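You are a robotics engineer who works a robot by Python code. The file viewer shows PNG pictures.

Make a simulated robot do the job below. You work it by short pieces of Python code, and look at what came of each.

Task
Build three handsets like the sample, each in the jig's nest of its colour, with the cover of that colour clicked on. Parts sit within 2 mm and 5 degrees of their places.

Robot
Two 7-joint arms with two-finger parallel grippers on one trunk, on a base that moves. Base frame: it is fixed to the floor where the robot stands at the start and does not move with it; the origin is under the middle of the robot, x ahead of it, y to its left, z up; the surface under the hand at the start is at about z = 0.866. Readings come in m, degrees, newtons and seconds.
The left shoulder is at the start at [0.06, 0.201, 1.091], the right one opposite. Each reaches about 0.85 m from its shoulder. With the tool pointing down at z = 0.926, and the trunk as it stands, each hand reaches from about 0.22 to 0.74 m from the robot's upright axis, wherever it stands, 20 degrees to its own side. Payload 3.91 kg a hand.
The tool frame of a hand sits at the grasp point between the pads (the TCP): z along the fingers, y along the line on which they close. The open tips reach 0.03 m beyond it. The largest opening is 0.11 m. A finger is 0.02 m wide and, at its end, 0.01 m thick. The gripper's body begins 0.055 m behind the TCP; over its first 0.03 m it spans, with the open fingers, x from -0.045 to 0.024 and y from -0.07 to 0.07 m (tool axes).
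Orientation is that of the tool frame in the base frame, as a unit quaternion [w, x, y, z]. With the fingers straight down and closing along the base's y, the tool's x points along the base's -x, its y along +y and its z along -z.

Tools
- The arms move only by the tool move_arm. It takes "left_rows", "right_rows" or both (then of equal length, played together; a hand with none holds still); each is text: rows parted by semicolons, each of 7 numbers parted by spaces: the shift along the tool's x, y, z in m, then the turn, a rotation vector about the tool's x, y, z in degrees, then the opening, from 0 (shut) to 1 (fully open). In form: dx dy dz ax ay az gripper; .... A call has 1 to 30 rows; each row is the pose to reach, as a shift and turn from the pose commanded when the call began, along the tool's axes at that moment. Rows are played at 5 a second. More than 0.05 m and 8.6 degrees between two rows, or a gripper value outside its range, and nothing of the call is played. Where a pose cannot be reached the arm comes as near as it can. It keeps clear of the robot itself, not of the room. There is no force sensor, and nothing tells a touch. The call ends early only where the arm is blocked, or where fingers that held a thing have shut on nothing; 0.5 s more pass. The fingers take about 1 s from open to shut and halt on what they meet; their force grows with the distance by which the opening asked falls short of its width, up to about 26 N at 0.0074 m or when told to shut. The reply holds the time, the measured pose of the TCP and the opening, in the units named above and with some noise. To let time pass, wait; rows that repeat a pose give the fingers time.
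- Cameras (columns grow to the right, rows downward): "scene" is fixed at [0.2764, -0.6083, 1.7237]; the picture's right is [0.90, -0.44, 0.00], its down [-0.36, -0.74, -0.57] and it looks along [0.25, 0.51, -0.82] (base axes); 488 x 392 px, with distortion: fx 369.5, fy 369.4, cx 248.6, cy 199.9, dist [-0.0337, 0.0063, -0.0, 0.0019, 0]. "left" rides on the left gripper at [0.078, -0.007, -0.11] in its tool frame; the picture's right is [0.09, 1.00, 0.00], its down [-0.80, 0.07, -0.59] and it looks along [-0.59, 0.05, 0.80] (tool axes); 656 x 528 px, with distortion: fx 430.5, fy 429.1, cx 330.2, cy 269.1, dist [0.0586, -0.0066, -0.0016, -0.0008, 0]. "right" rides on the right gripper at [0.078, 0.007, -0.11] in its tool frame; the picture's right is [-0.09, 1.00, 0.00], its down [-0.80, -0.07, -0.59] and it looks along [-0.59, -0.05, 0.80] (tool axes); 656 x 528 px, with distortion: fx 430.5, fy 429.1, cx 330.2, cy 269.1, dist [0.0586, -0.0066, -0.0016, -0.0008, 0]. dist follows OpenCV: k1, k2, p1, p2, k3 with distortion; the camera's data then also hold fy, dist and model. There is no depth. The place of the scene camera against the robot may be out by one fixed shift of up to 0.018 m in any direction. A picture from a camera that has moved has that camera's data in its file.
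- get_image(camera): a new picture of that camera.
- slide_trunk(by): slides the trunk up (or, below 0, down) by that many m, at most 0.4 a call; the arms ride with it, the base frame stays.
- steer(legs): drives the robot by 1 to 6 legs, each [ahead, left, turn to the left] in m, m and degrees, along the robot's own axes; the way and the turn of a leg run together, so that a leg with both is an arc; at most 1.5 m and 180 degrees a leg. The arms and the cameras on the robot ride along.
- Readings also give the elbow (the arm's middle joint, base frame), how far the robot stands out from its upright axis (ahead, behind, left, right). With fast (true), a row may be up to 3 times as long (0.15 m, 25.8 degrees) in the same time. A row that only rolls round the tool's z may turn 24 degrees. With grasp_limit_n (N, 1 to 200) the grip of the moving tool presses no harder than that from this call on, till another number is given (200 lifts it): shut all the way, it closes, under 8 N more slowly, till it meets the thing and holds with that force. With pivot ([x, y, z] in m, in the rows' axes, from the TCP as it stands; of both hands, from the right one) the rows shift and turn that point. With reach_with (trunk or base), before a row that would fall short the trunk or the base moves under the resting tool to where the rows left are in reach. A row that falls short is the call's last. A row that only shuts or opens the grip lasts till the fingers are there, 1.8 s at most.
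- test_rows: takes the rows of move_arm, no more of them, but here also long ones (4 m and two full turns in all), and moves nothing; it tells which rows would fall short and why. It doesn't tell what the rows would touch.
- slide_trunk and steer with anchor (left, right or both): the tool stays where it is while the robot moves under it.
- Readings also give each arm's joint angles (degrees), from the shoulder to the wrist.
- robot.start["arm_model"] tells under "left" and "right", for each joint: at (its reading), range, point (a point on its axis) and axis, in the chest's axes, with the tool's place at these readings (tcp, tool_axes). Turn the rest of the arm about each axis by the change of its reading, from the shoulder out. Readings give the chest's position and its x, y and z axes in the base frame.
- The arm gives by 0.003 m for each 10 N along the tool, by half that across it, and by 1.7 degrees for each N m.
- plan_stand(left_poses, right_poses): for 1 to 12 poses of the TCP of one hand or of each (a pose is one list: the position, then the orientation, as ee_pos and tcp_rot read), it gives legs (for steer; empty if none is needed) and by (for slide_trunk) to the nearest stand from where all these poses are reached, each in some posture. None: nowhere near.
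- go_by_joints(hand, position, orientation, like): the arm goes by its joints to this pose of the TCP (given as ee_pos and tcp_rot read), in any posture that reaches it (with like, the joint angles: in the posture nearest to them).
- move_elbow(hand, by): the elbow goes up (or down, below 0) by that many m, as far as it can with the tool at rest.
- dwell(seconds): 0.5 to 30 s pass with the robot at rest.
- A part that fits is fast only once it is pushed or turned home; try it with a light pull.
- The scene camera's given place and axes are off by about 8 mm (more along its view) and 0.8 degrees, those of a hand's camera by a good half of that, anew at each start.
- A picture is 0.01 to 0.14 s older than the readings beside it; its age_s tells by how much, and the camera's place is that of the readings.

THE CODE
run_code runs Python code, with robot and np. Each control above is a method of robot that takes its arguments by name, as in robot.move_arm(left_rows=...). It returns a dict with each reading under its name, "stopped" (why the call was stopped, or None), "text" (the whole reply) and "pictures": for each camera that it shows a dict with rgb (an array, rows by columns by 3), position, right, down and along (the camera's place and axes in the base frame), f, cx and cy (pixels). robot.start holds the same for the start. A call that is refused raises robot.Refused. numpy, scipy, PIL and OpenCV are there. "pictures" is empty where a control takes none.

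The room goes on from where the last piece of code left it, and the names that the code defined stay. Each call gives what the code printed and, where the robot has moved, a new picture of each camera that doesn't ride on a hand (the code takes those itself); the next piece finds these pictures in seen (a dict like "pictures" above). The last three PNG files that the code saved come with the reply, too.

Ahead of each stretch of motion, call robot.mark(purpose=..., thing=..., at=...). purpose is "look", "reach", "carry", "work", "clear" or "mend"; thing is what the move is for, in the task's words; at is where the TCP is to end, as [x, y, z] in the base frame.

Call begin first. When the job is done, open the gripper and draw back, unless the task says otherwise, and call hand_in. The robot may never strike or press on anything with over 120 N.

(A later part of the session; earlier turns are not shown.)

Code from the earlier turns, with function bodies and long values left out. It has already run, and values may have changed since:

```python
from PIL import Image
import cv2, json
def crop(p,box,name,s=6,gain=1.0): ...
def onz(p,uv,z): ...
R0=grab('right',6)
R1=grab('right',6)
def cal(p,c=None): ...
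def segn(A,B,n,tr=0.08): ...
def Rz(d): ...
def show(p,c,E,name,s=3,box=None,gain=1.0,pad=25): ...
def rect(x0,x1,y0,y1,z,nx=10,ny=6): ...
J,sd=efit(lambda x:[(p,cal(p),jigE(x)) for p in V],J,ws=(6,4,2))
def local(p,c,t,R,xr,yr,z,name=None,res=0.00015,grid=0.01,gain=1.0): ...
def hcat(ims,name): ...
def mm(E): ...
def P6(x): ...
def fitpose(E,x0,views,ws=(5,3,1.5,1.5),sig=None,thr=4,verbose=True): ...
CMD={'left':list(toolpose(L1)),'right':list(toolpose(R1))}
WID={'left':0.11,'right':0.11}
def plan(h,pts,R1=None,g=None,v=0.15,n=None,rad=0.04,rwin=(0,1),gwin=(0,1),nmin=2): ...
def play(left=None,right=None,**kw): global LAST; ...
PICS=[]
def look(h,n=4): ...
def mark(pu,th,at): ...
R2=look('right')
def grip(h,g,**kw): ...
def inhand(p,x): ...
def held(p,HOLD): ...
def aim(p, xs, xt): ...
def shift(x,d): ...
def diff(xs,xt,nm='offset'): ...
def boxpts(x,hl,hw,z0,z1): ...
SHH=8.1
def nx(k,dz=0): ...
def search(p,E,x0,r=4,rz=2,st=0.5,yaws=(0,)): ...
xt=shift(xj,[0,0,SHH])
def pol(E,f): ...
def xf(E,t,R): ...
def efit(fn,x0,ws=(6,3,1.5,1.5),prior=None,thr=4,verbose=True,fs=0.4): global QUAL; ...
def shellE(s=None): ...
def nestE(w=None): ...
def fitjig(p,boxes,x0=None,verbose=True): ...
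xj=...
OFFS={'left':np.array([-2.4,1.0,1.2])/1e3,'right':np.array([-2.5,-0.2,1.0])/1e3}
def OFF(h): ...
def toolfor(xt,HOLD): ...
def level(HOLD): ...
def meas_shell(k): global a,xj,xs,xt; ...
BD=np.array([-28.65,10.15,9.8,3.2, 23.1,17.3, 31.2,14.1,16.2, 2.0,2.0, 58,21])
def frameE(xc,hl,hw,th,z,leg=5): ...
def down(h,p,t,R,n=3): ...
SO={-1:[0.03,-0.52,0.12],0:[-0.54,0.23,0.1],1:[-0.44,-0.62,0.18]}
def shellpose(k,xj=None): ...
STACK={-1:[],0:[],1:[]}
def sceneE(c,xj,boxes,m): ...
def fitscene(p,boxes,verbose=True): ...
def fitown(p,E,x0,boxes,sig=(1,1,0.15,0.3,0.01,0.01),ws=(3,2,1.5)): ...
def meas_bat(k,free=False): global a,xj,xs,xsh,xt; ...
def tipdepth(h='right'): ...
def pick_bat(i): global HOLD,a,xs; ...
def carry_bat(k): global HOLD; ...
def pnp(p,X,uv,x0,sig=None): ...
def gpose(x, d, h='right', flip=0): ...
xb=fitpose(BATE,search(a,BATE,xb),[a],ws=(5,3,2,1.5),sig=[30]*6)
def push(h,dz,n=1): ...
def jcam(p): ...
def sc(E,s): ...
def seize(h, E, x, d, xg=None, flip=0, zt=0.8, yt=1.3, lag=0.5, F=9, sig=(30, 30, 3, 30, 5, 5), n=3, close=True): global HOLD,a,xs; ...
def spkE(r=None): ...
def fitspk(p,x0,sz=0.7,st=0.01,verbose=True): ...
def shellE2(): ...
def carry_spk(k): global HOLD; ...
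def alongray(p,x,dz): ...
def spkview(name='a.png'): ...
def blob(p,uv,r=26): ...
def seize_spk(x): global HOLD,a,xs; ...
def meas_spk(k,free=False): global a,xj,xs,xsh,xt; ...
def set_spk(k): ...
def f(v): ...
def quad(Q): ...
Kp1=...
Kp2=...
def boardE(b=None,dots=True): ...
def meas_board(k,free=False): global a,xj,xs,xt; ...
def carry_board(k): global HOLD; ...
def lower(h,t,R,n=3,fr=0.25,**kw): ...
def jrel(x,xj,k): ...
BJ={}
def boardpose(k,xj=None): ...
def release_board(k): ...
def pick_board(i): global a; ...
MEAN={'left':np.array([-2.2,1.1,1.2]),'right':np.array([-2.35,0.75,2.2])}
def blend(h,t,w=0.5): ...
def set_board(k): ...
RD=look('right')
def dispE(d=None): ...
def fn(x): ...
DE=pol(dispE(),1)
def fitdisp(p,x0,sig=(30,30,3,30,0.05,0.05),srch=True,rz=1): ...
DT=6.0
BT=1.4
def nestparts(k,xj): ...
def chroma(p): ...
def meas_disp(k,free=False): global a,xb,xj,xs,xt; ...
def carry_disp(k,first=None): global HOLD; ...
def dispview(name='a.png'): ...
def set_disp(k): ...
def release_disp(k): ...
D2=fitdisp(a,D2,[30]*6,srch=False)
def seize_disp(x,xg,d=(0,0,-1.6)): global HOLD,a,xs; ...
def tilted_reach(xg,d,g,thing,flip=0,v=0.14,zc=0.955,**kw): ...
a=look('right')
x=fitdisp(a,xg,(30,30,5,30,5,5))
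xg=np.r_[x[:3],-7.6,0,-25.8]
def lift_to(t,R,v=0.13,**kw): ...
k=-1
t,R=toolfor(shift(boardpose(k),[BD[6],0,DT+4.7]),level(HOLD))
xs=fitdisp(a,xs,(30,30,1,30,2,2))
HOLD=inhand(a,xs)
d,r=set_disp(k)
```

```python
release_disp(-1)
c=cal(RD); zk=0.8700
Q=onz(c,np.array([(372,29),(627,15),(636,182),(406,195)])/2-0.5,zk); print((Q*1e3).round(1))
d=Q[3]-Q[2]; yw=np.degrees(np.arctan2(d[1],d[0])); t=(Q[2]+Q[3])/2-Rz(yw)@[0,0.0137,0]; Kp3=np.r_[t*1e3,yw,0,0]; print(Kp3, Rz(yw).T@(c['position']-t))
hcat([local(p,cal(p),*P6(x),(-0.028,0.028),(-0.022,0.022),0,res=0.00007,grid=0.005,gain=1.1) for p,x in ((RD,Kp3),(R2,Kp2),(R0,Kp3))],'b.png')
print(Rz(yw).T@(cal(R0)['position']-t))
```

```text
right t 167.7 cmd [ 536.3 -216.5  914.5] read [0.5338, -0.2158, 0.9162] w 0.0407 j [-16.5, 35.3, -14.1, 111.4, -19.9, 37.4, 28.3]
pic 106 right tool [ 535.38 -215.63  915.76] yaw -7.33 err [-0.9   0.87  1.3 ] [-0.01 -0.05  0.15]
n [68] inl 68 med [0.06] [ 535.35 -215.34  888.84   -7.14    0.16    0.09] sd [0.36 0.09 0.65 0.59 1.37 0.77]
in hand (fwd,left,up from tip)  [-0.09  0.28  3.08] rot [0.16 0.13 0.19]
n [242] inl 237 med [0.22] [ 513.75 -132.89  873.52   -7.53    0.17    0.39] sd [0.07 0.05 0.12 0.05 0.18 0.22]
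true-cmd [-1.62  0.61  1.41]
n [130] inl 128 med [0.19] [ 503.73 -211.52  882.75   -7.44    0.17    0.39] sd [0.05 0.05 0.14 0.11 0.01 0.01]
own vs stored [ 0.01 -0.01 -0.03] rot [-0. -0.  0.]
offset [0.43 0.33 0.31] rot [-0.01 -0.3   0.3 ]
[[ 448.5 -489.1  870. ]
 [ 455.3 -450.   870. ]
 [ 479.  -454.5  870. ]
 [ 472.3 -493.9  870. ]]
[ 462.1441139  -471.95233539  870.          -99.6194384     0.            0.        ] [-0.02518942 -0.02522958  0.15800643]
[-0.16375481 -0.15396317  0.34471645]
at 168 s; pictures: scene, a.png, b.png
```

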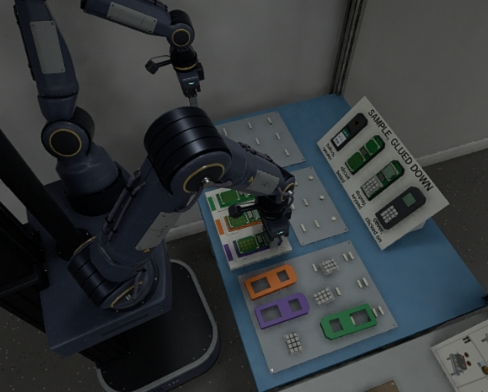

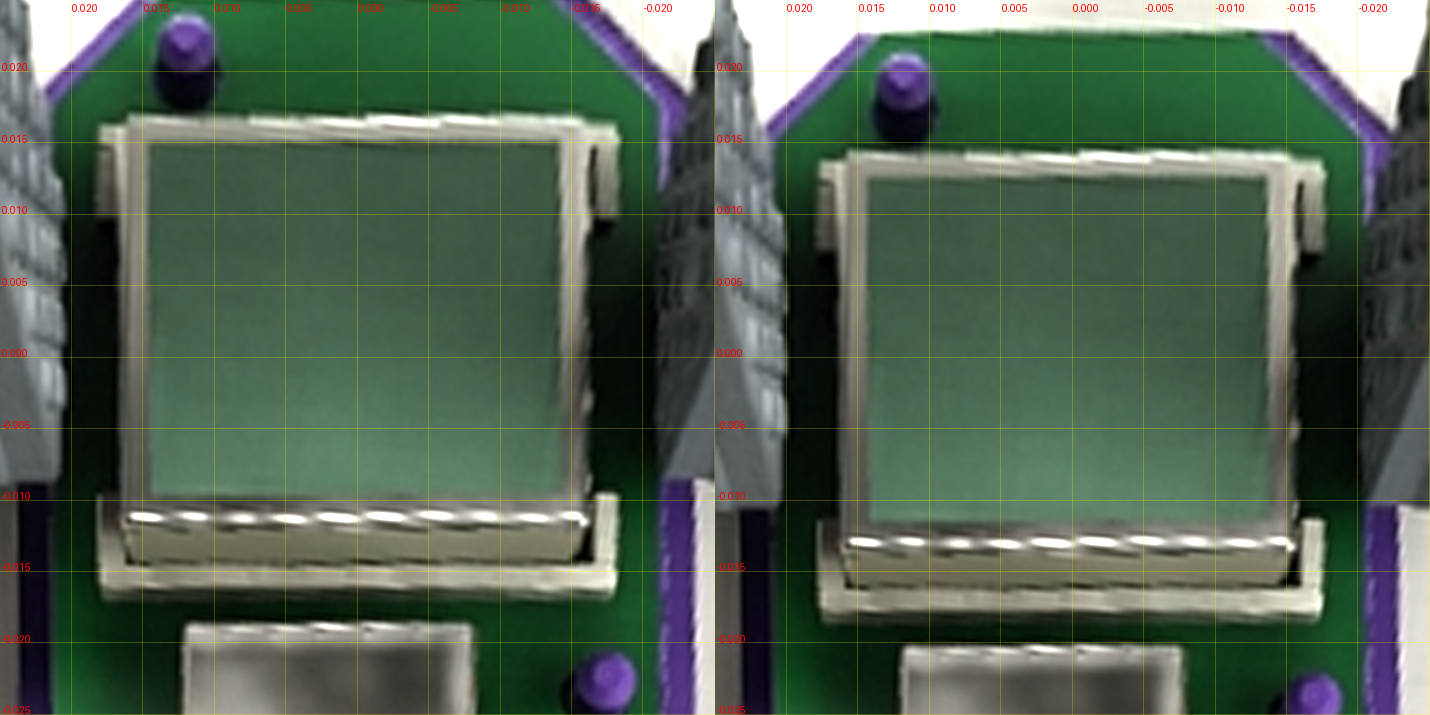

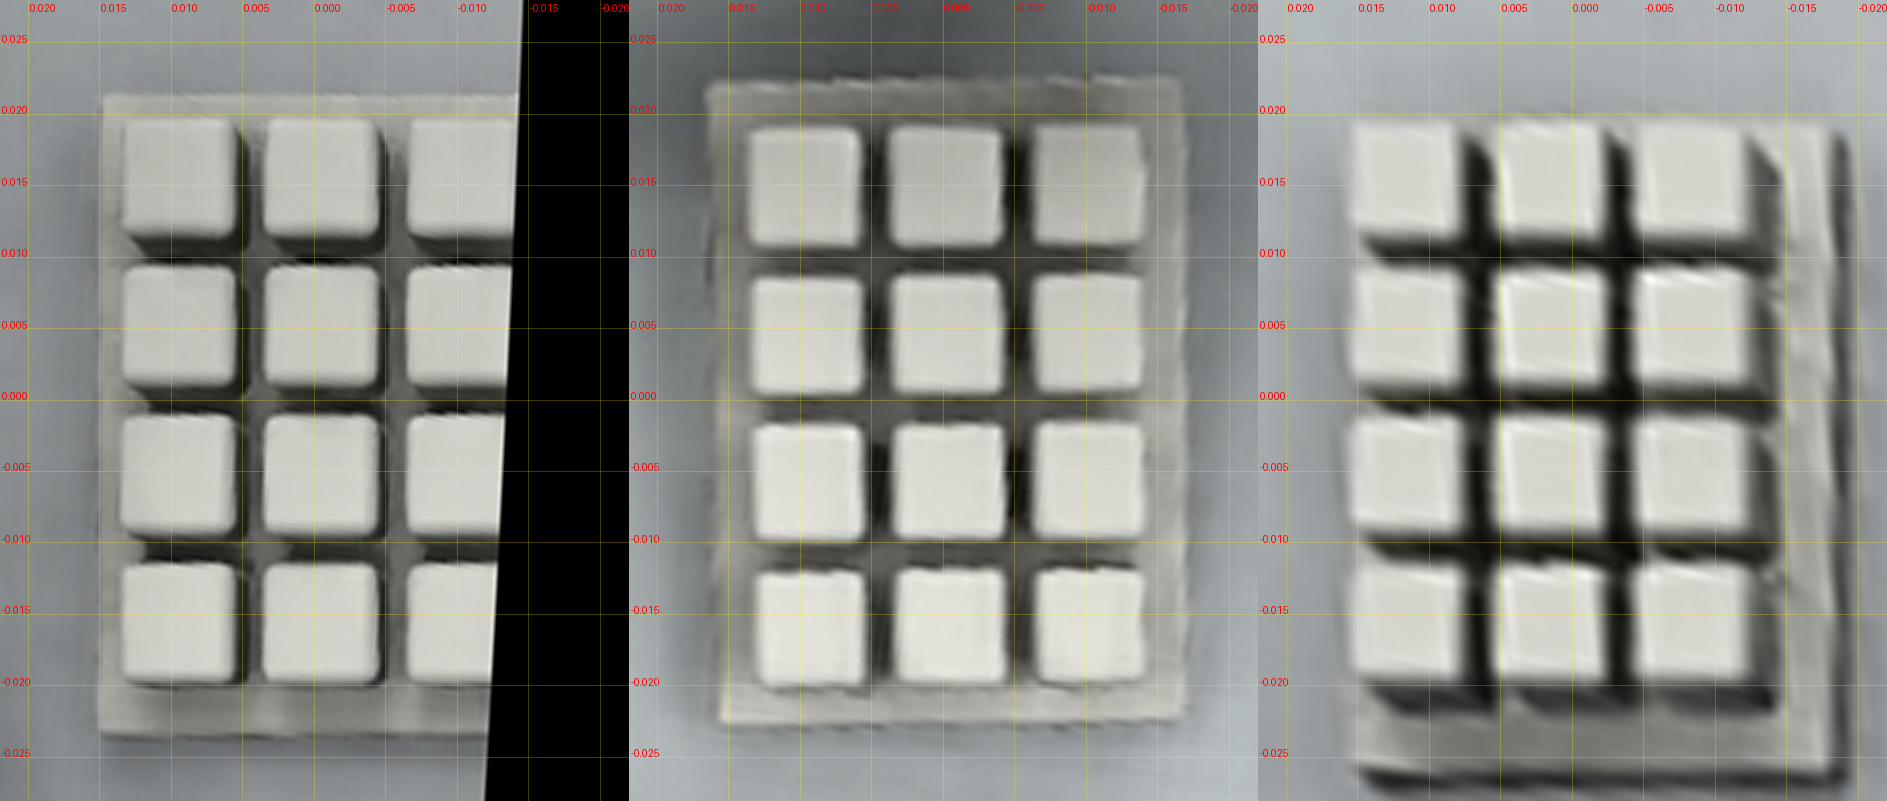

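```python
KD=np.array([4.12,3.92,7.0,23.0,17.0])
def keyE(k=None,base=True):
    k=KD if k is None else k; E=[]
    for i in range(4):
        for j in(-1,0,1):
            x,y=(i-1.5)*BD[1],j*BD[2]; c=[(x-k[0],y-k[1],0),(x+k[0],y-k[1],0),(x+k[0],y+k[1],0),(x-k[0],y+k[1],0)]
            E+=[pol(segn(c[q],c[(q+1)%4],3,0.25),1) for q in range(4)]
    if base: E.append(pol(rect(-k[3],k[3],-k[4],k[4],-k[2],14,12),0))
    return mm(np.vstack(E))
def multi(E,x0,vs,sig,ws=(4,3,2,1.5)):
    x0=np.array(x0,float); d0=np.concatenate([search(p,E,x0,r=3,rz=0,st=0.5)[:3]-x0[:3] for p in vs]); cs=[cal(p) for p in vs]
    def fn(x): return [(p,c,xf(E,*P6(np.r_[x[:3]+x[6+3*i:9+3*i],x[3:6]]))) for i,(p,c) in enumerate(zip(vs,cs))]
    x,sd=efit(fn,np.r_[x0,d0],ws,lambda x:np.r_[x[6:]/2.5,(x[:6]-x0)/sig]); print(x.round(2),sd[:6].round(2)); return x[:6],fn(x)
KE=keyE(base=False)
Kp3,f3=multi(KE,[461.7,-471.3,872.3,-99.6,0,0],[RD,PICS[90],R0],[30,30,30,30,.1,.1])
Kp2,f2=multi(KE,Kp2,[R2,R1,R0],[30]*6)
Kp1,f1=multi(KE,Kp1,[R2,R1,PICS[95]],[30]*6)
ims=[]
for p,c,E in (f2[0],f1[0],f1[2]):
    show(p,c,E,'a.png'); ims.append(Image.open('a.png').copy().resize((Image.open('a.png').width//2,Image.open('a.png').height//2)))
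hcat(ims,'a.png')
for x in (Kp1,Kp2,Kp3): print((boxpts(x,23,17,-9,-9)[::2]*1e3).round(1))
```

```text
n [129, 144, 144] inl 412 med [0.14, 0.13, 0.13] [ 461.85 -470.96  872.9   -99.67   -0.      0.     -0.46   -0.51   -0.59   -0.58    0.43    0.96    1.04    0.08   -0.37] [1.46 1.48 1.58 0.11 0.1  0.1 ]
n [144, 144, 144] inl 421 med [0.18, 0.17, 0.14] [ 576.84 -410.54  876.61   -4.2     0.15  -15.33   -1.2    -0.06    0.21    0.27   -0.05   -1.24    0.94    0.11    1.03] [1.6  1.49 1.95 0.35 1.69 1.38]
n [144, 144, 86] inl 366 med [0.21, 0.17, 0.12] [ 635.37 -350.49  878.11    1.28    2.6    16.25   -0.1    -0.11   -0.13    0.77   -0.19   -0.53   -0.68    0.3     0.67] [1.56 1.45 1.88 0.23 0.67 0.5 ]
[[ 611.  -367.8  875.1]
 [ 610.5 -333.8  876.7]
 [ 655.2 -366.5  862.3]
 [ 654.6 -332.5  863.8]]
[[ 555.9 -426.   861.8]
 [ 558.3 -392.1  861.9]
 [ 600.1 -429.3  874. ]
 [ 602.6 -395.4  874.1]]
[[ 449.  -445.4  863.9]
 [ 482.5 -451.1  863.9]
 [ 441.2 -490.8  863.9]
 [ 474.7 -496.5  863.9]]
at 168 s; pictures: a.png
```

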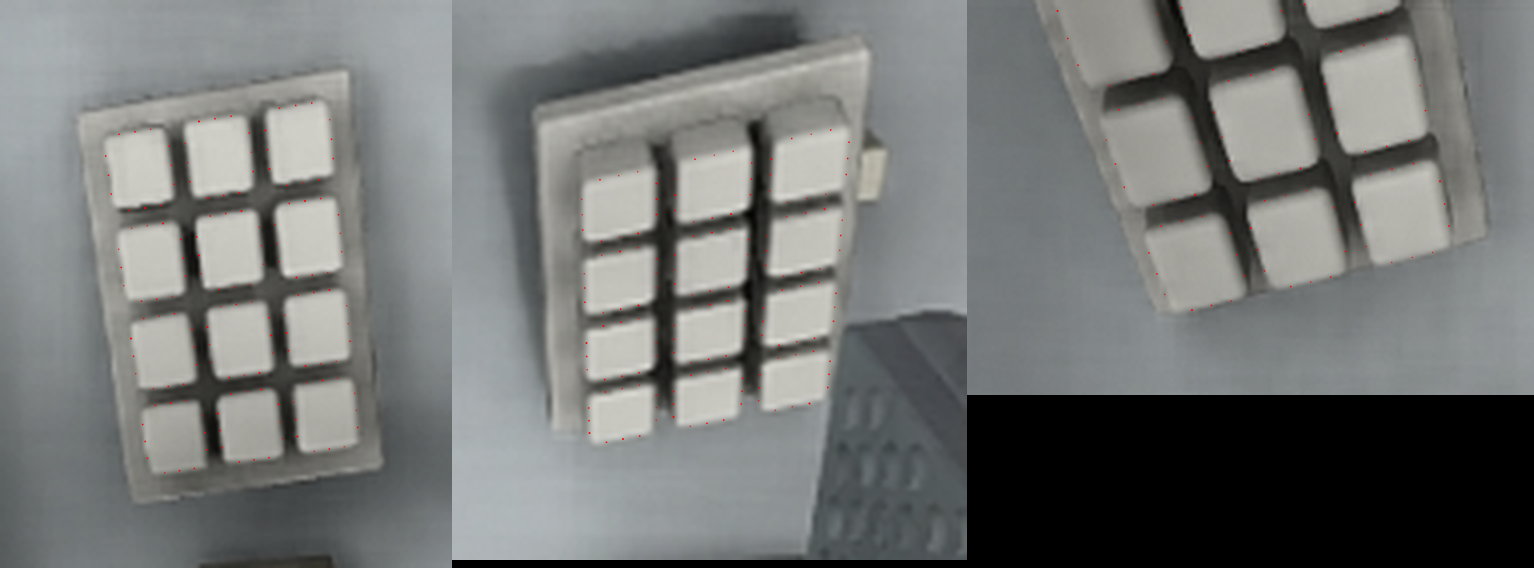

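```python
OFFS['right']=np.array([-1.7,0.5,2.1])/1e3; MEAN['right']=np.array([-1.75,0.6,2.2])
tilted_reach(Kp1,[0,0,10],0.036,'keypad',v=0.12)
a=look('right'); x=fitpose(KE,search(a,KE,Kp1,r=4,rz=1,st=0.8),[a],ws=(4,3,2,1.5),sig=[30,30,5,30,5,5]); inhand(a,x)
show(a,cal(a),xf(keyE(),*P6(x)),'b.png',3,(150,50,560,340),1.2)
local(a,cal(a),*P6(x),(-0.03,0.03),(-0.024,0.024),-0.007,'a.png',res=0.00007,grid=0.005,gain=1.2)
```

```text
right t 170.4 cmd [ 648.3 -352.5  914.4] read [0.6475, -0.3525, 0.9171] w 0.0377 j [5.8, 52.6, -9.8, 65.1, -13.0, 75.5, -6.4]
pic 107 right tool [ 648.1  -351.92  917.46] yaw 1.61 err [-0.19  0.61  3.09] [-0.09 -0.22 -0.03]
n [144] inl 136 med [0.2] [ 634.34 -350.65  878.74    1.44    2.96   15.33] sd [0.17 0.06 1.   0.24 1.07 0.93]
in hand (fwd,left,up from tip)  [ -2.5   -0.19 -11.04] rot [ 0.39 -0.68  0.27]
at 170 s; pictures: scene, b.png, a.png
```

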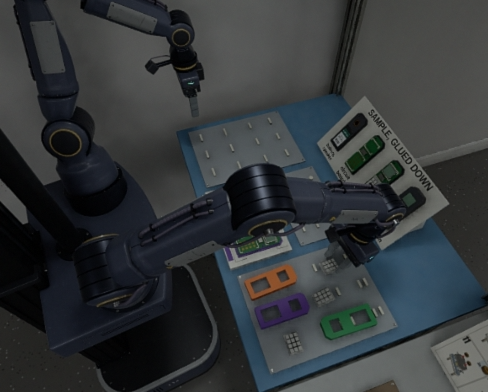

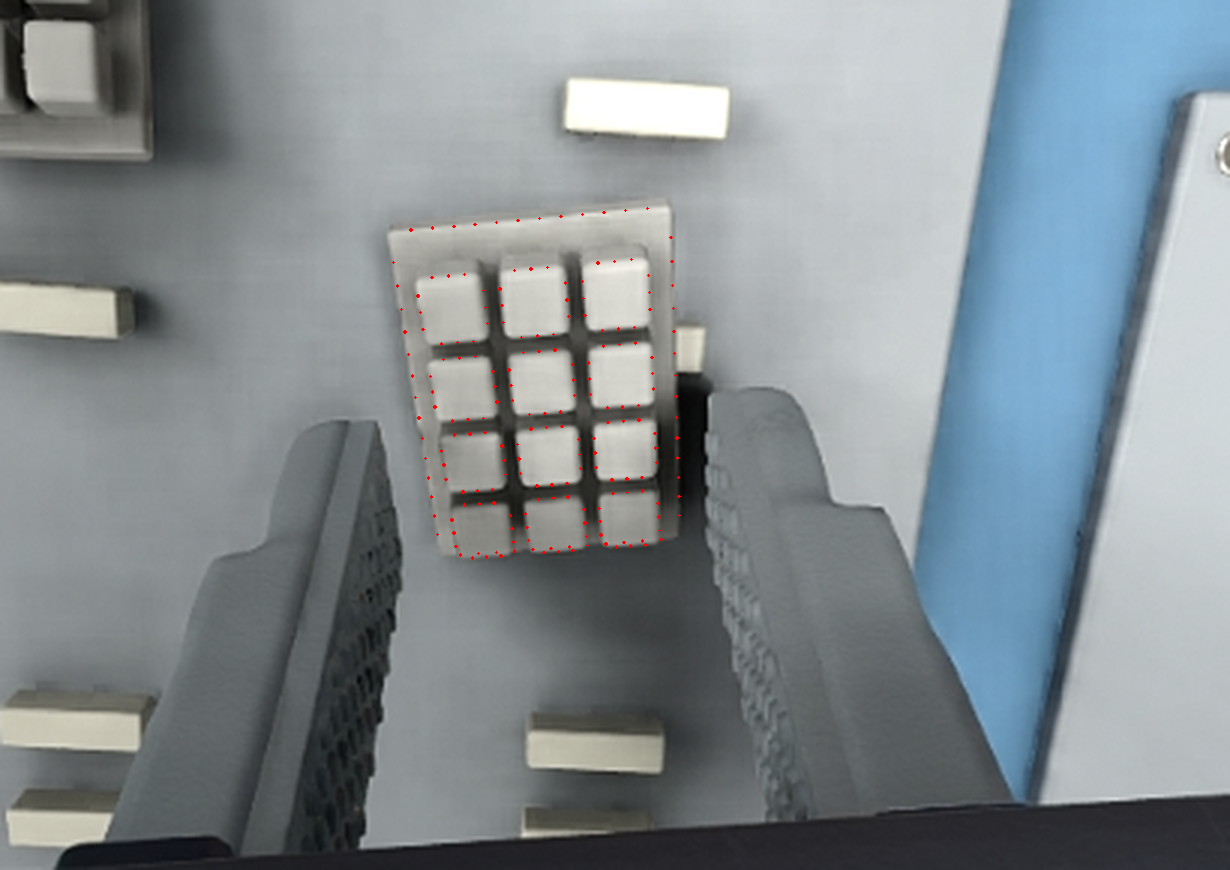

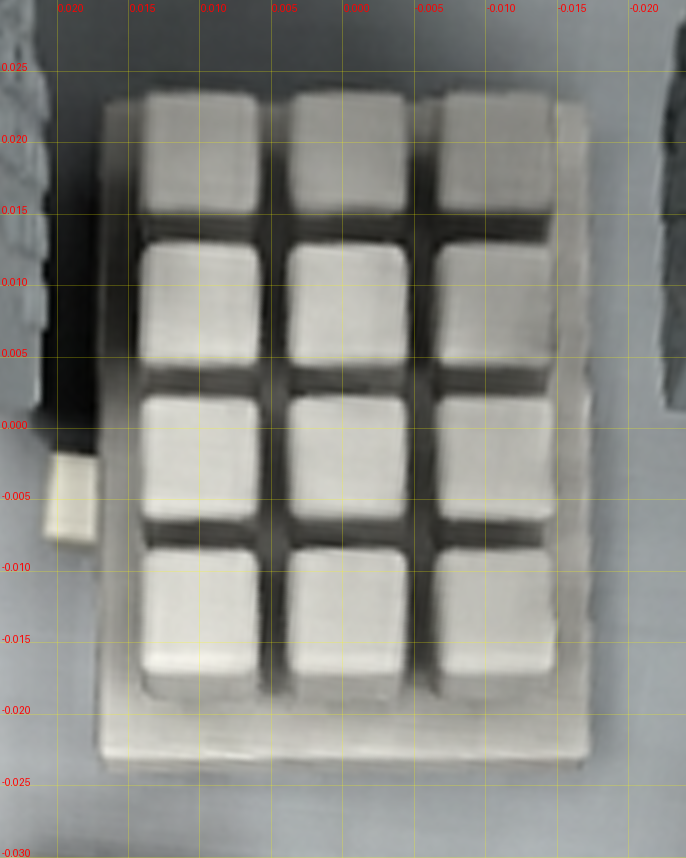

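```python
KF=keyE()
xg=np.r_[x[:3],1.3,2.6,16.0]
seize('right',KF,x,[0,0.5,-3.4],xg=xg,zt=1.0,yt=1.1,lag=0.4,sig=(30,30,3,30,2,2))
show(a,cal(a),xf(KF,*P6(xs)),'b.png',3,(150,50,560,340),1.2)
```

```text
right t 171.3 cmd [ 641.8 -351.8  900.8] read [0.6397, -0.3521, 0.9039] w 0.0377 j [6.2, 52.8, -9.9, 67.5, -13.1, 72.8, -6.1]
pic 108 right tool [ 640.14 -351.6   904.54] yaw 1.44 err [-1.63  0.17  3.71] [-0.15 -0.18 -0.25]
n [182] inl 157 med [0.18] [ 633.64 -350.89  880.99    1.26    2.77   15.48] sd [0.11 0.05 0.5  0.2  0.57 0.51]
in hand (fwd,left,up from tip)  [ 0.28 -0.25  5.56] rot [ 0.17 -0.57  0.22]
tip error (tool axes) [-0.31  0.26 -2.16]
right t 171.8 cmd [ 642.7 -351.6  902.8] read [0.6402, -0.3508, 0.9054] w 0.0377 j [6.1, 52.7, -9.9, 67.5, -13.1, 72.9, -6.1]
pic 109 right tool [ 640.71 -350.85  904.36] yaw 1.57 err [-1.96  0.73  1.54] [-0.23 -0.21 -0.09]
n [184] inl 160 med [0.18] [ 634.07 -350.41  879.5     1.41    2.8    15.53] sd [0.11 0.05 0.51 0.2  0.59 0.5 ]
in hand (fwd,left,up from tip)  [ 0.49 -0.51  4.27] rot [ 0.28 -0.48  0.24]
tip error (tool axes) [-0.52  0.   -0.87]
right t 173.3 cmd [ 642.7 -351.6  902.8] read [0.6414, -0.3519, 0.9044] w 0.0268 j [6.1, 52.9, -9.9, 66.9, -13.0, 73.5, -6.1]
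pic 110 right tool [ 642.31 -350.64  905.26] yaw 1.45 err [-0.36  0.94  2.43] [-0.08 -0.07 -0.25]
n [138] inl 119 med [0.17] [ 636.2  -349.77  879.41    1.05    2.35   15.22] sd [0.13 0.06 0.62 0.25 0.87 0.53]
in hand (fwd,left,up from tip)  [ 1.35 -0.21  3.46] rot [-0.25 -0.93 -0.04]
at 173 s; pictures: scene, b.png
```

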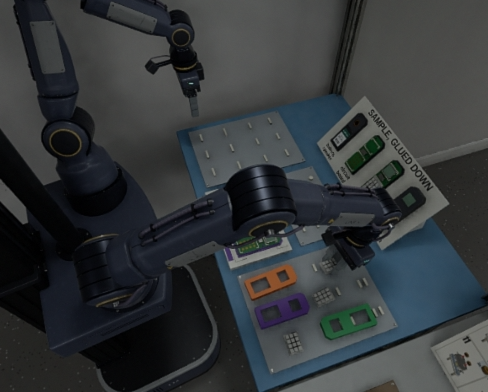

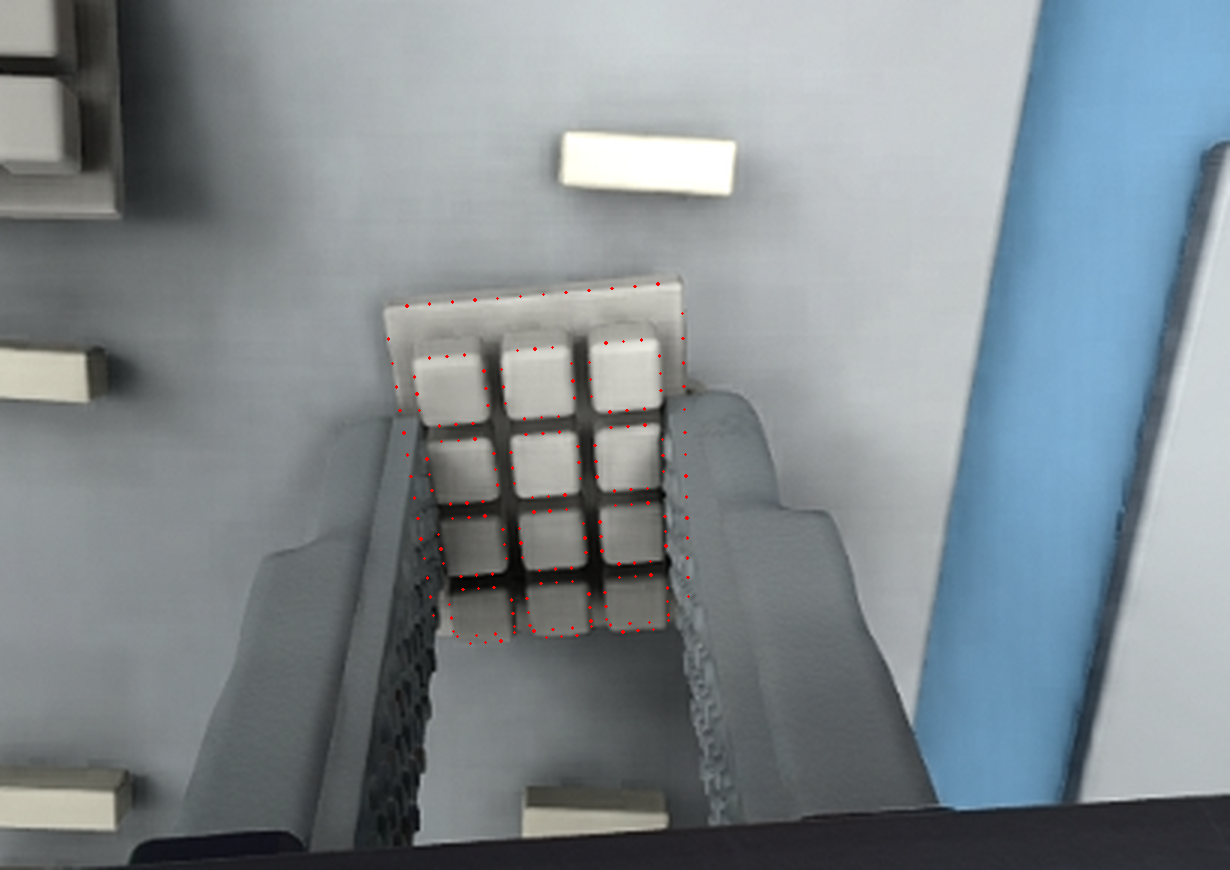

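```python
print(BD,BJ,SO,STACK,J,SHH,BT,DT,OFFS,MEAN,KE.shape,KF.shape,xs,HOLD)
show(a,cal(a),xf(KF,*P6(xs)),'a.png',2)
```

```text
[-28.65        10.21474258   9.82864766   2.98693033  23.49704475  17.4912105   31.38181369  14.44747597  16.47942643   1.68326654   2.21150769  58.
  21.        ] {-1: array([0.29626924, 0.76716584, 0.0880831 ]), 0: array([-0.38013917,  0.46605144, -0.09867509]), 1: array([-0.63264136, -0.03146419,  0.27593052])} {-1: [0.02, -0.55, -0.05], 0: [-0.75, 0.3, 0.12], 1: [-0.25, -0.68, 0.11]} {-1: ['battery', 'spk', 'board', 'display'], 0: ['battery', 'spk', 'board', 'display'], 1: ['battery', 'spk', 'board', 'display']} [ 512.93455252 -133.40823362  873.17350002   -7.27353851   79.88680099   39.82826691   19.86449981  -87.26580049  -74.47553183   24.85806002] 8.1 1.4 6.0 {'left': array([-0.0024,  0.001 ,  0.0012]), 'right': array([-0.0017,  0.0005,  0.0021])} {'left': array([-2.2,  1.1,  1.2]), 'right': array([-1.75,  0.6 ,  2.2 ])} (144, 7) (196, 7) [ 636.20366628 -349.76878055  879.41114578    1.04915811    2.35222125   15.22419852] (array([-0.00134722, -0.00021128,  0.02653558]), array([[-0.99986825, -0.0007164 ,  0.0162163 ],
       [-0.0006455 ,  0.99999021,  0.00437693],
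       [-0.01621928,  0.00436589, -0.99985893]]))
at 173 s; pictures: a.png
```

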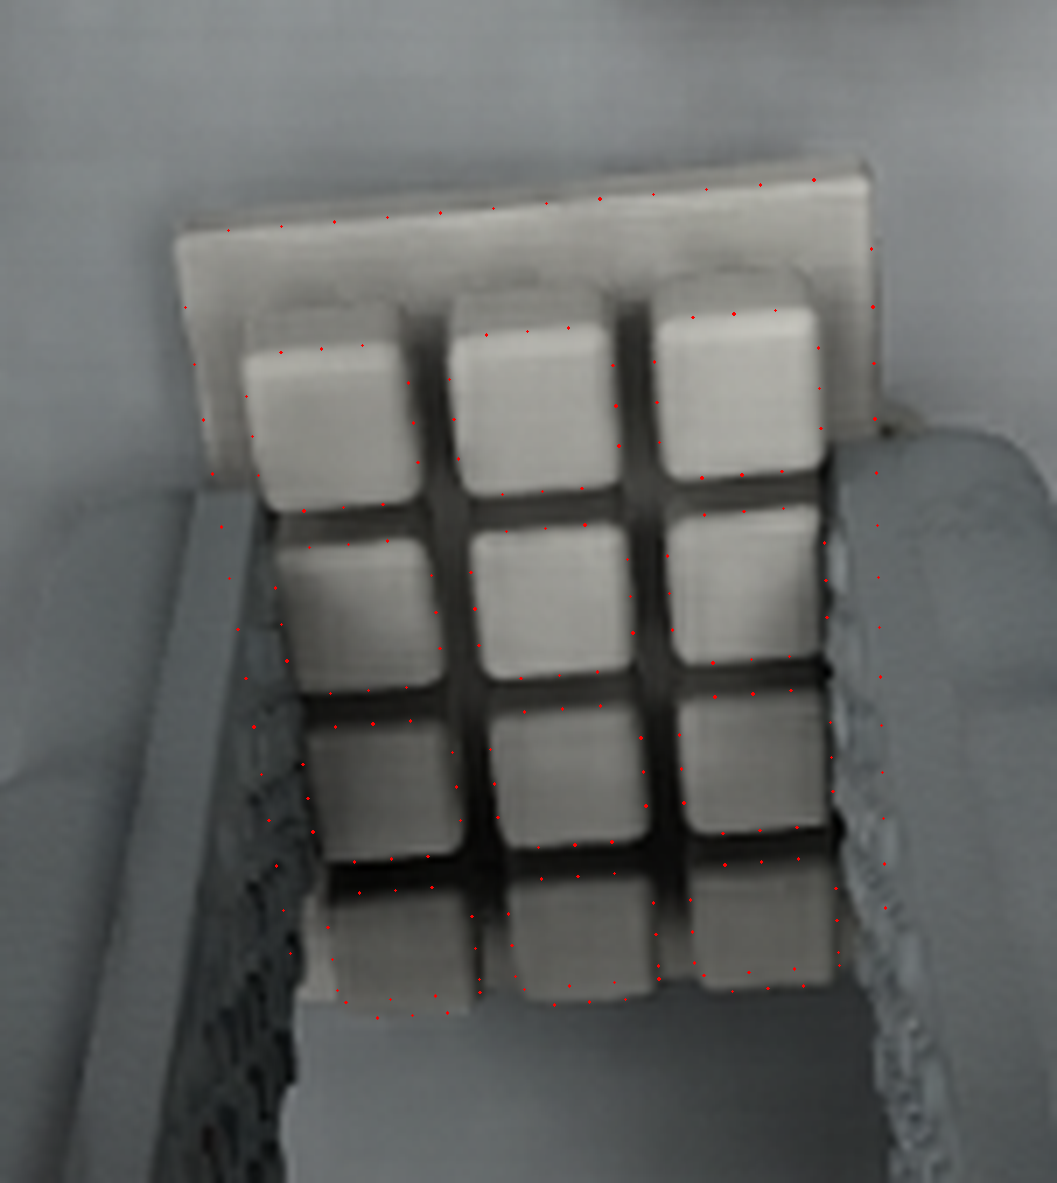

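```python
KT=9.0
def fitkey(p,x0,sig=(30,30,3,30,3,3),srch=True):
    x0=np.r_[x0,0,0][:6]
    if srch: x0=search(p,KF,x0,r=2,rz=0,st=0.66)
    return fitpose(KF,x0,[p],ws=(4,3,2,1.5),sig=sig)
def meas_key(k,free=False):
    global a,xs,xj,xt,xb
    a=look('right'); x0=held(a,HOLD)
    xs=fitkey(a,x0,(30,30,3,30,3,3) if free else (30,30,0.5,30,1,1),srch=free); inhand(a,xs); B=[boxpts(xs,23,17,-9,-7),boxpts(xs,20,14,-7,0)]
    xj=fitscene(a,B)
    xb=boardpose(k,xj); xt=shift(xb,[BD[0],0,KT]); return diff(xs,xt)
def keyview(name='a.png'):
    hcat([local(a,cal(a),*P6(xt),(-0.035,0.03),(-0.028,0.028),z,res=0.00008,grid=0.005,gain=1.3) for z in (-0.0068,0)],name)
t,R=toolfor(shift(boardpose(1),[BD[0],0,KT+4.7]),level(HOLD)); mark('carry','keypad',t-[0,0,0.0047])
lift_to(t,R); meas_key(1); HOLD=inhand(a,xs)
show(a,cal(a),np.vstack([xf(KF,*P6(xs)),a['E']]),'b.png',2,(0,0,656,528)); crop(a,(230,150,460,380),'a.png',5,1.3)
```

```text
right t 177.1 cmd [494.4 -50.6 920.8] read [0.4934, -0.0495, 0.923] w 0.0268 j [-37.7, 43.6, -9.0, 109.0, -17.2, 39.3, 51.9]
pic 111 right tool [492.66 -49.94 923.25] yaw -6.95 err [-1.72  0.7   2.44] [0.19 0.07 0.01]
n [139] inl 111 med [0.21] [493.86 -50.22 896.87  -7.02  -0.03  -0.87] sd [0.2  0.08 0.38 0.32 0.71 0.44]
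in hand (fwd,left,up from tip)  [ 1.27 -0.22  3.63] rot [-0.22 -0.97 -0.07]
n [431] inl 398 med [0.21] [ 512.27 -134.12  873.27   -7.24    0.38   -0.02] sd [0.06 0.07 0.1  0.05 0.12 0.12]
true-cmd [-0.96  1.75  1.81]
offset [0.46 1.23 4.58] rot [-0.41 -0.86 -0.05]
in hand (fwd,left,up from tip)  [ 1.27 -0.22  3.63] rot [-0.22 -0.97 -0.07]
at 177 s; pictures: scene, b.png, a.png
```

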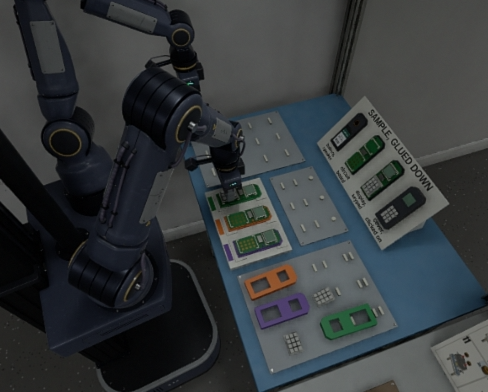

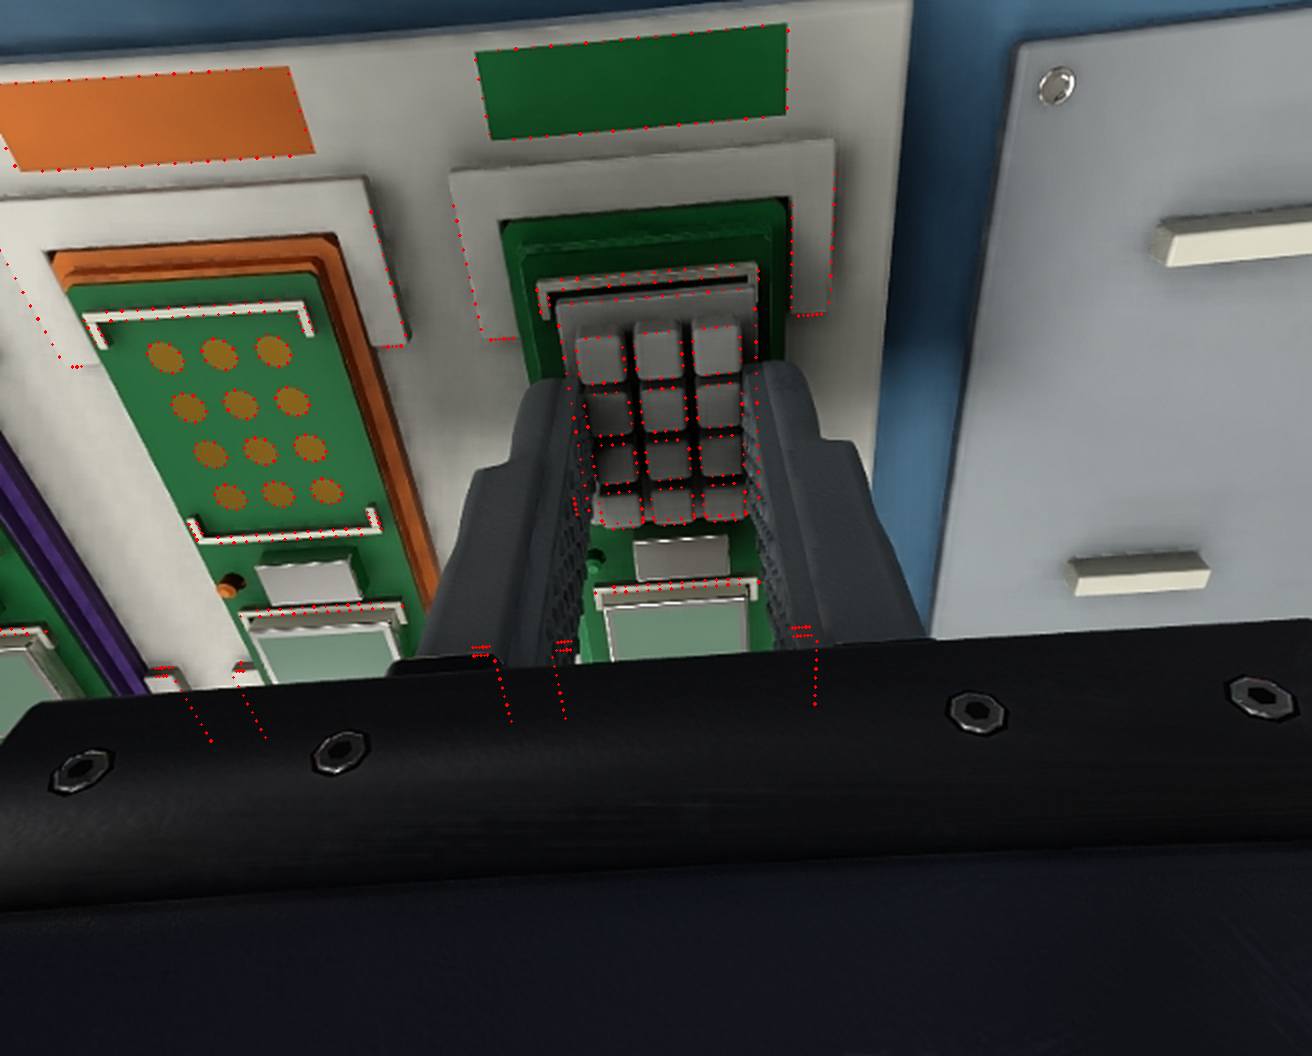

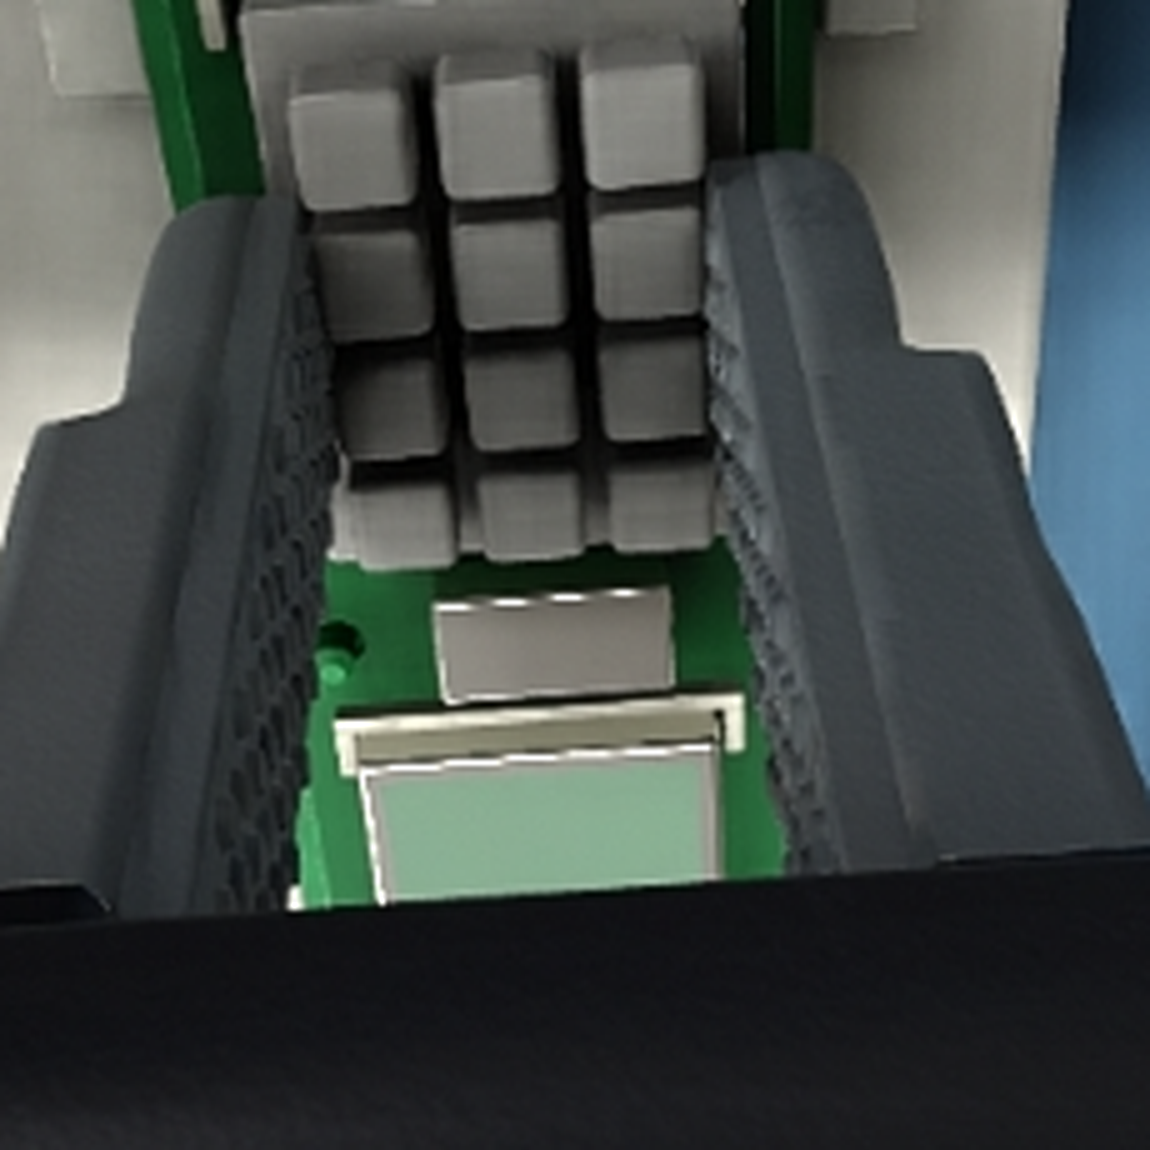

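```python
def set_key(k):
    t,R=aim(a,xs[:4],shift(xt,[0,0,-0.2])[:4]); lower('right',blend('right',t),R,3,0.15)
    d,r=meas_key(k); keyview(); crop(a,(240,110,420,290),'b.png',6,1.5); return d,r
set_key(1)
```

```text
right t 178.2 cmd [494.2 -51.2 916. ] read [0.4923, -0.0511, 0.9193] w 0.0268 j [-37.4, 44.1, -9.2, 109.4, -17.4, 38.4, 51.9]
pic 112 right tool [493.21 -50.98 918.11] yaw -7.02 err [-0.98  0.22  2.09] [ 0.22  0.09 -0.11]
n [142] inl 113 med [0.19] [494.37 -51.23 892.    -7.01  -0.01  -1.63] sd [0.19 0.08 0.38 0.32 0.72 0.43]
in hand (fwd,left,up from tip)  [ 1.24 -0.2   3.89] rot [-0.22 -1.75  0.02]
n [415] inl 379 med [0.18] [ 513.17 -133.43  872.93   -7.31    0.26   -0.03] sd [0.06 0.06 0.1  0.05 0.12 0.13]
true-cmd [-1.22  0.43  1.99]
offset [ 0.18 -0.61  0.22] rot [-0.27 -1.6   0.03]
at 178 s; pictures: scene, a.png, b.png
```

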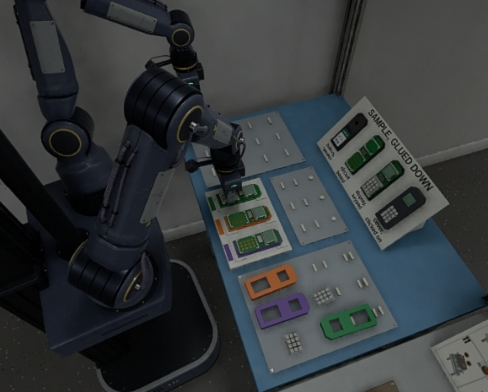

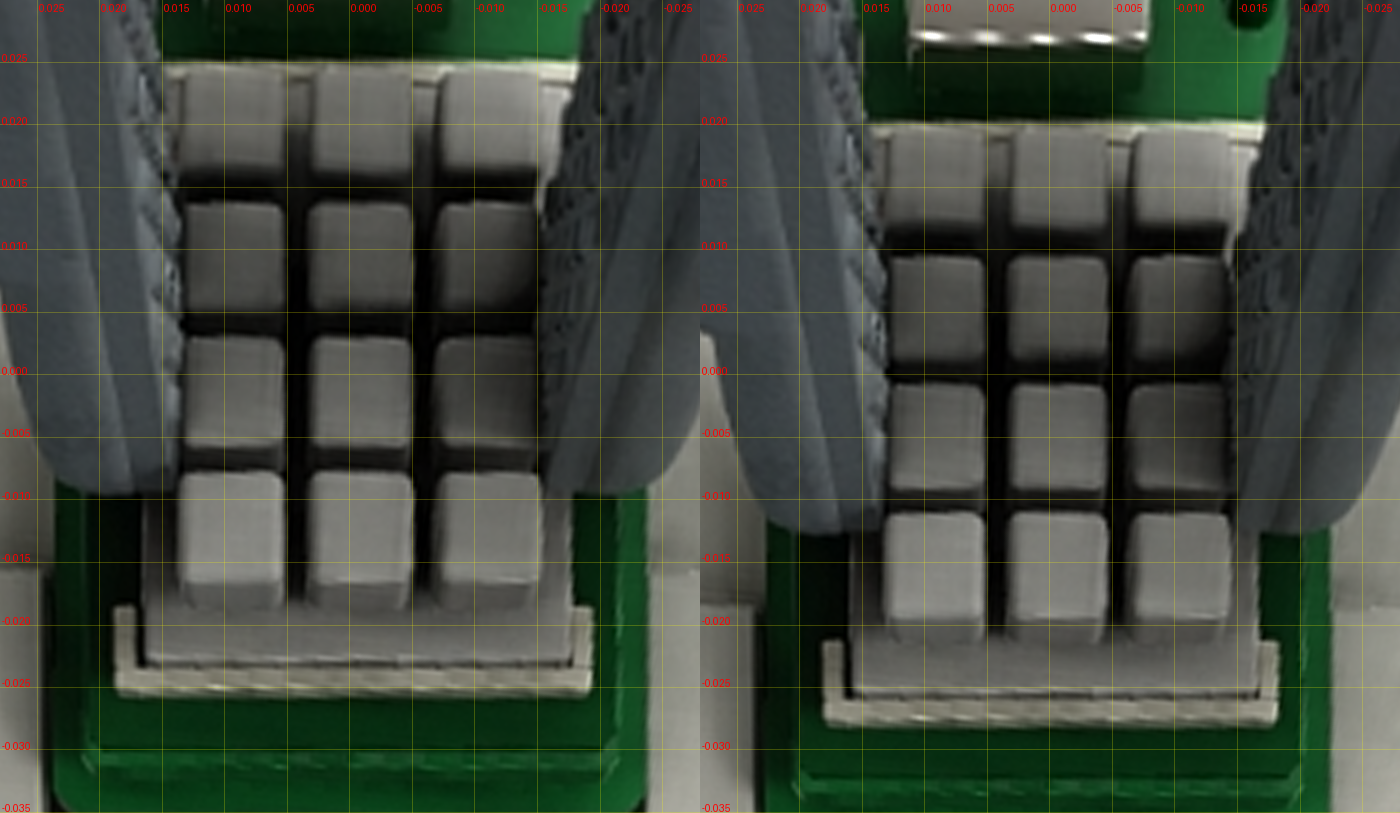

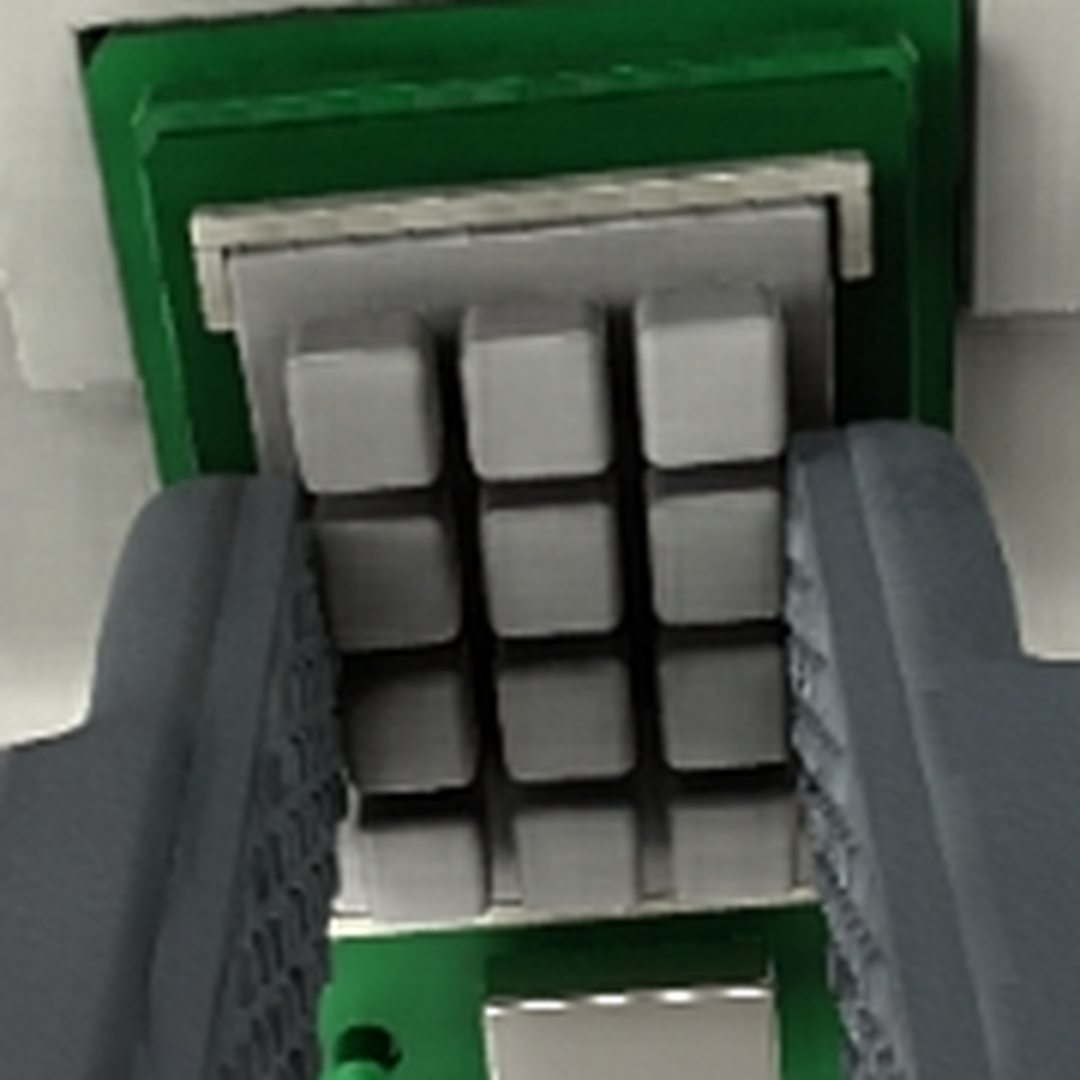

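```python
def slip(p0,p1,E,H,sig=(30,30,0.3,30,1,3)):
    out=[]
    for p in(p0,p1):
        x=fitpose(E,held(p,H),[p],ws=(3,2,1.5),sig=sig); out.append(inhand(p,x))
KN=KF[KF[:,0]<0.0185]
slip(PICS[111],PICS[112],KN,HOLD)
def flow(p0,p1,boxes):
    g0,g1=[cv2.cvtColor(p['rgb'],cv2.COLOR_RGB2GRAY).astype(np.float32) for p in(p0,p1)]
    for (x0,y0,x1,y1) in boxes:
        W=np.float32([[1,0,x0],[0,1,y0]])
        try:
            cc,W=cv2.findTransformECC(g0[y0:y1,x0:x1].copy(),g1,W,cv2.MOTION_TRANSLATION,(3,100,1e-5),None,1); print((x0,y0),(W[:,2]-[x0,y0]).round(2),round(cc,3))
        except Exception as e: print('fail')
flow(PICS[111],PICS[112],[(290,160,370,200),(295,200,370,225),(300,222,370,250)])
```

```text
n [121] inl 96 med [0.19] [493.84 -50.22 896.95  -7.01  -0.07  -0.99] sd [0.15 0.07 0.27 0.32 0.74 0.81]
in hand (fwd,left,up from tip)  [ 1.25 -0.22  3.7 ] rot [-0.25 -1.09 -0.06]
n [121] inl 97 med [0.14] [494.42 -51.24 891.79  -7.02   0.    -1.12] sd [0.15 0.07 0.27 0.32 0.74 0.81]
in hand (fwd,left,up from tip)  [ 1.29 -0.21  3.68] rot [-0.21 -1.24  0.  ]
(290, 160) [-0.    0.04] 0.998
(295, 200) [0.   0.06] 0.998
(300, 222) [0.01 0.07] 0.996
at 178 s; pictures: none, as the robot has not moved
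```

```python
def fitkey(p,x0,sig=(30,30,3,30,3,3),srch=True):
    x0=np.r_[x0,0,0][:6]
    if srch: x0=search(p,KN,x0,r=2,rz=0,st=0.66)
    return fitpose(KN,x0,[p],ws=(4,3,2,1.5),sig=sig)
def release_key(k):
    mark('clear','keypad',CMD['right'][0]+[0,0,0.04]); grip('right',0.036)
    d,r=meas_key(k,True); keyview(); assert abs(d[2])<1.0 and abs(r[0])<2 and abs(r[1])<2.2; STACK[k].append('keypad')
release_key(1)
print(Kp2)
```

```text
right t 178.7 cmd [494.2 -51.2 916. ] read [0.4928, -0.0507, 0.9182] w 0.0361 j [-37.6, 44.2, -9.2, 109.5, -17.4, 38.3, 52.1]
pic 113 right tool [491.96 -50.44 917.81] yaw -6.93 err [-2.22  0.76  1.78] [-0.03  0.08 -0.02]
n [157] inl 124 med [0.23] [493.48 -51.23 892.33  -6.5    0.53  -1.4 ] sd [0.27 0.08 0.53 0.28 0.71 0.82]
in hand (fwd,left,up from tip)  [ 1.63 -0.58  4.53] rot [ 0.58 -1.47  0.43]
n [395] inl 357 med [0.2] [ 512.58 -133.11  873.48   -7.22    0.05   -0.01] sd [0.06 0.06 0.11 0.05 0.12 0.14]
true-cmd [-1.77  0.52  1.42]
offset [ 0.04 -0.98  0.29] rot [ 0.49 -1.38  0.44]
[ 576.84120378 -410.53880507  876.60689      -4.20311235    0.15014493  -15.32817173]
at 179 s; pictures: scene, a.png
```

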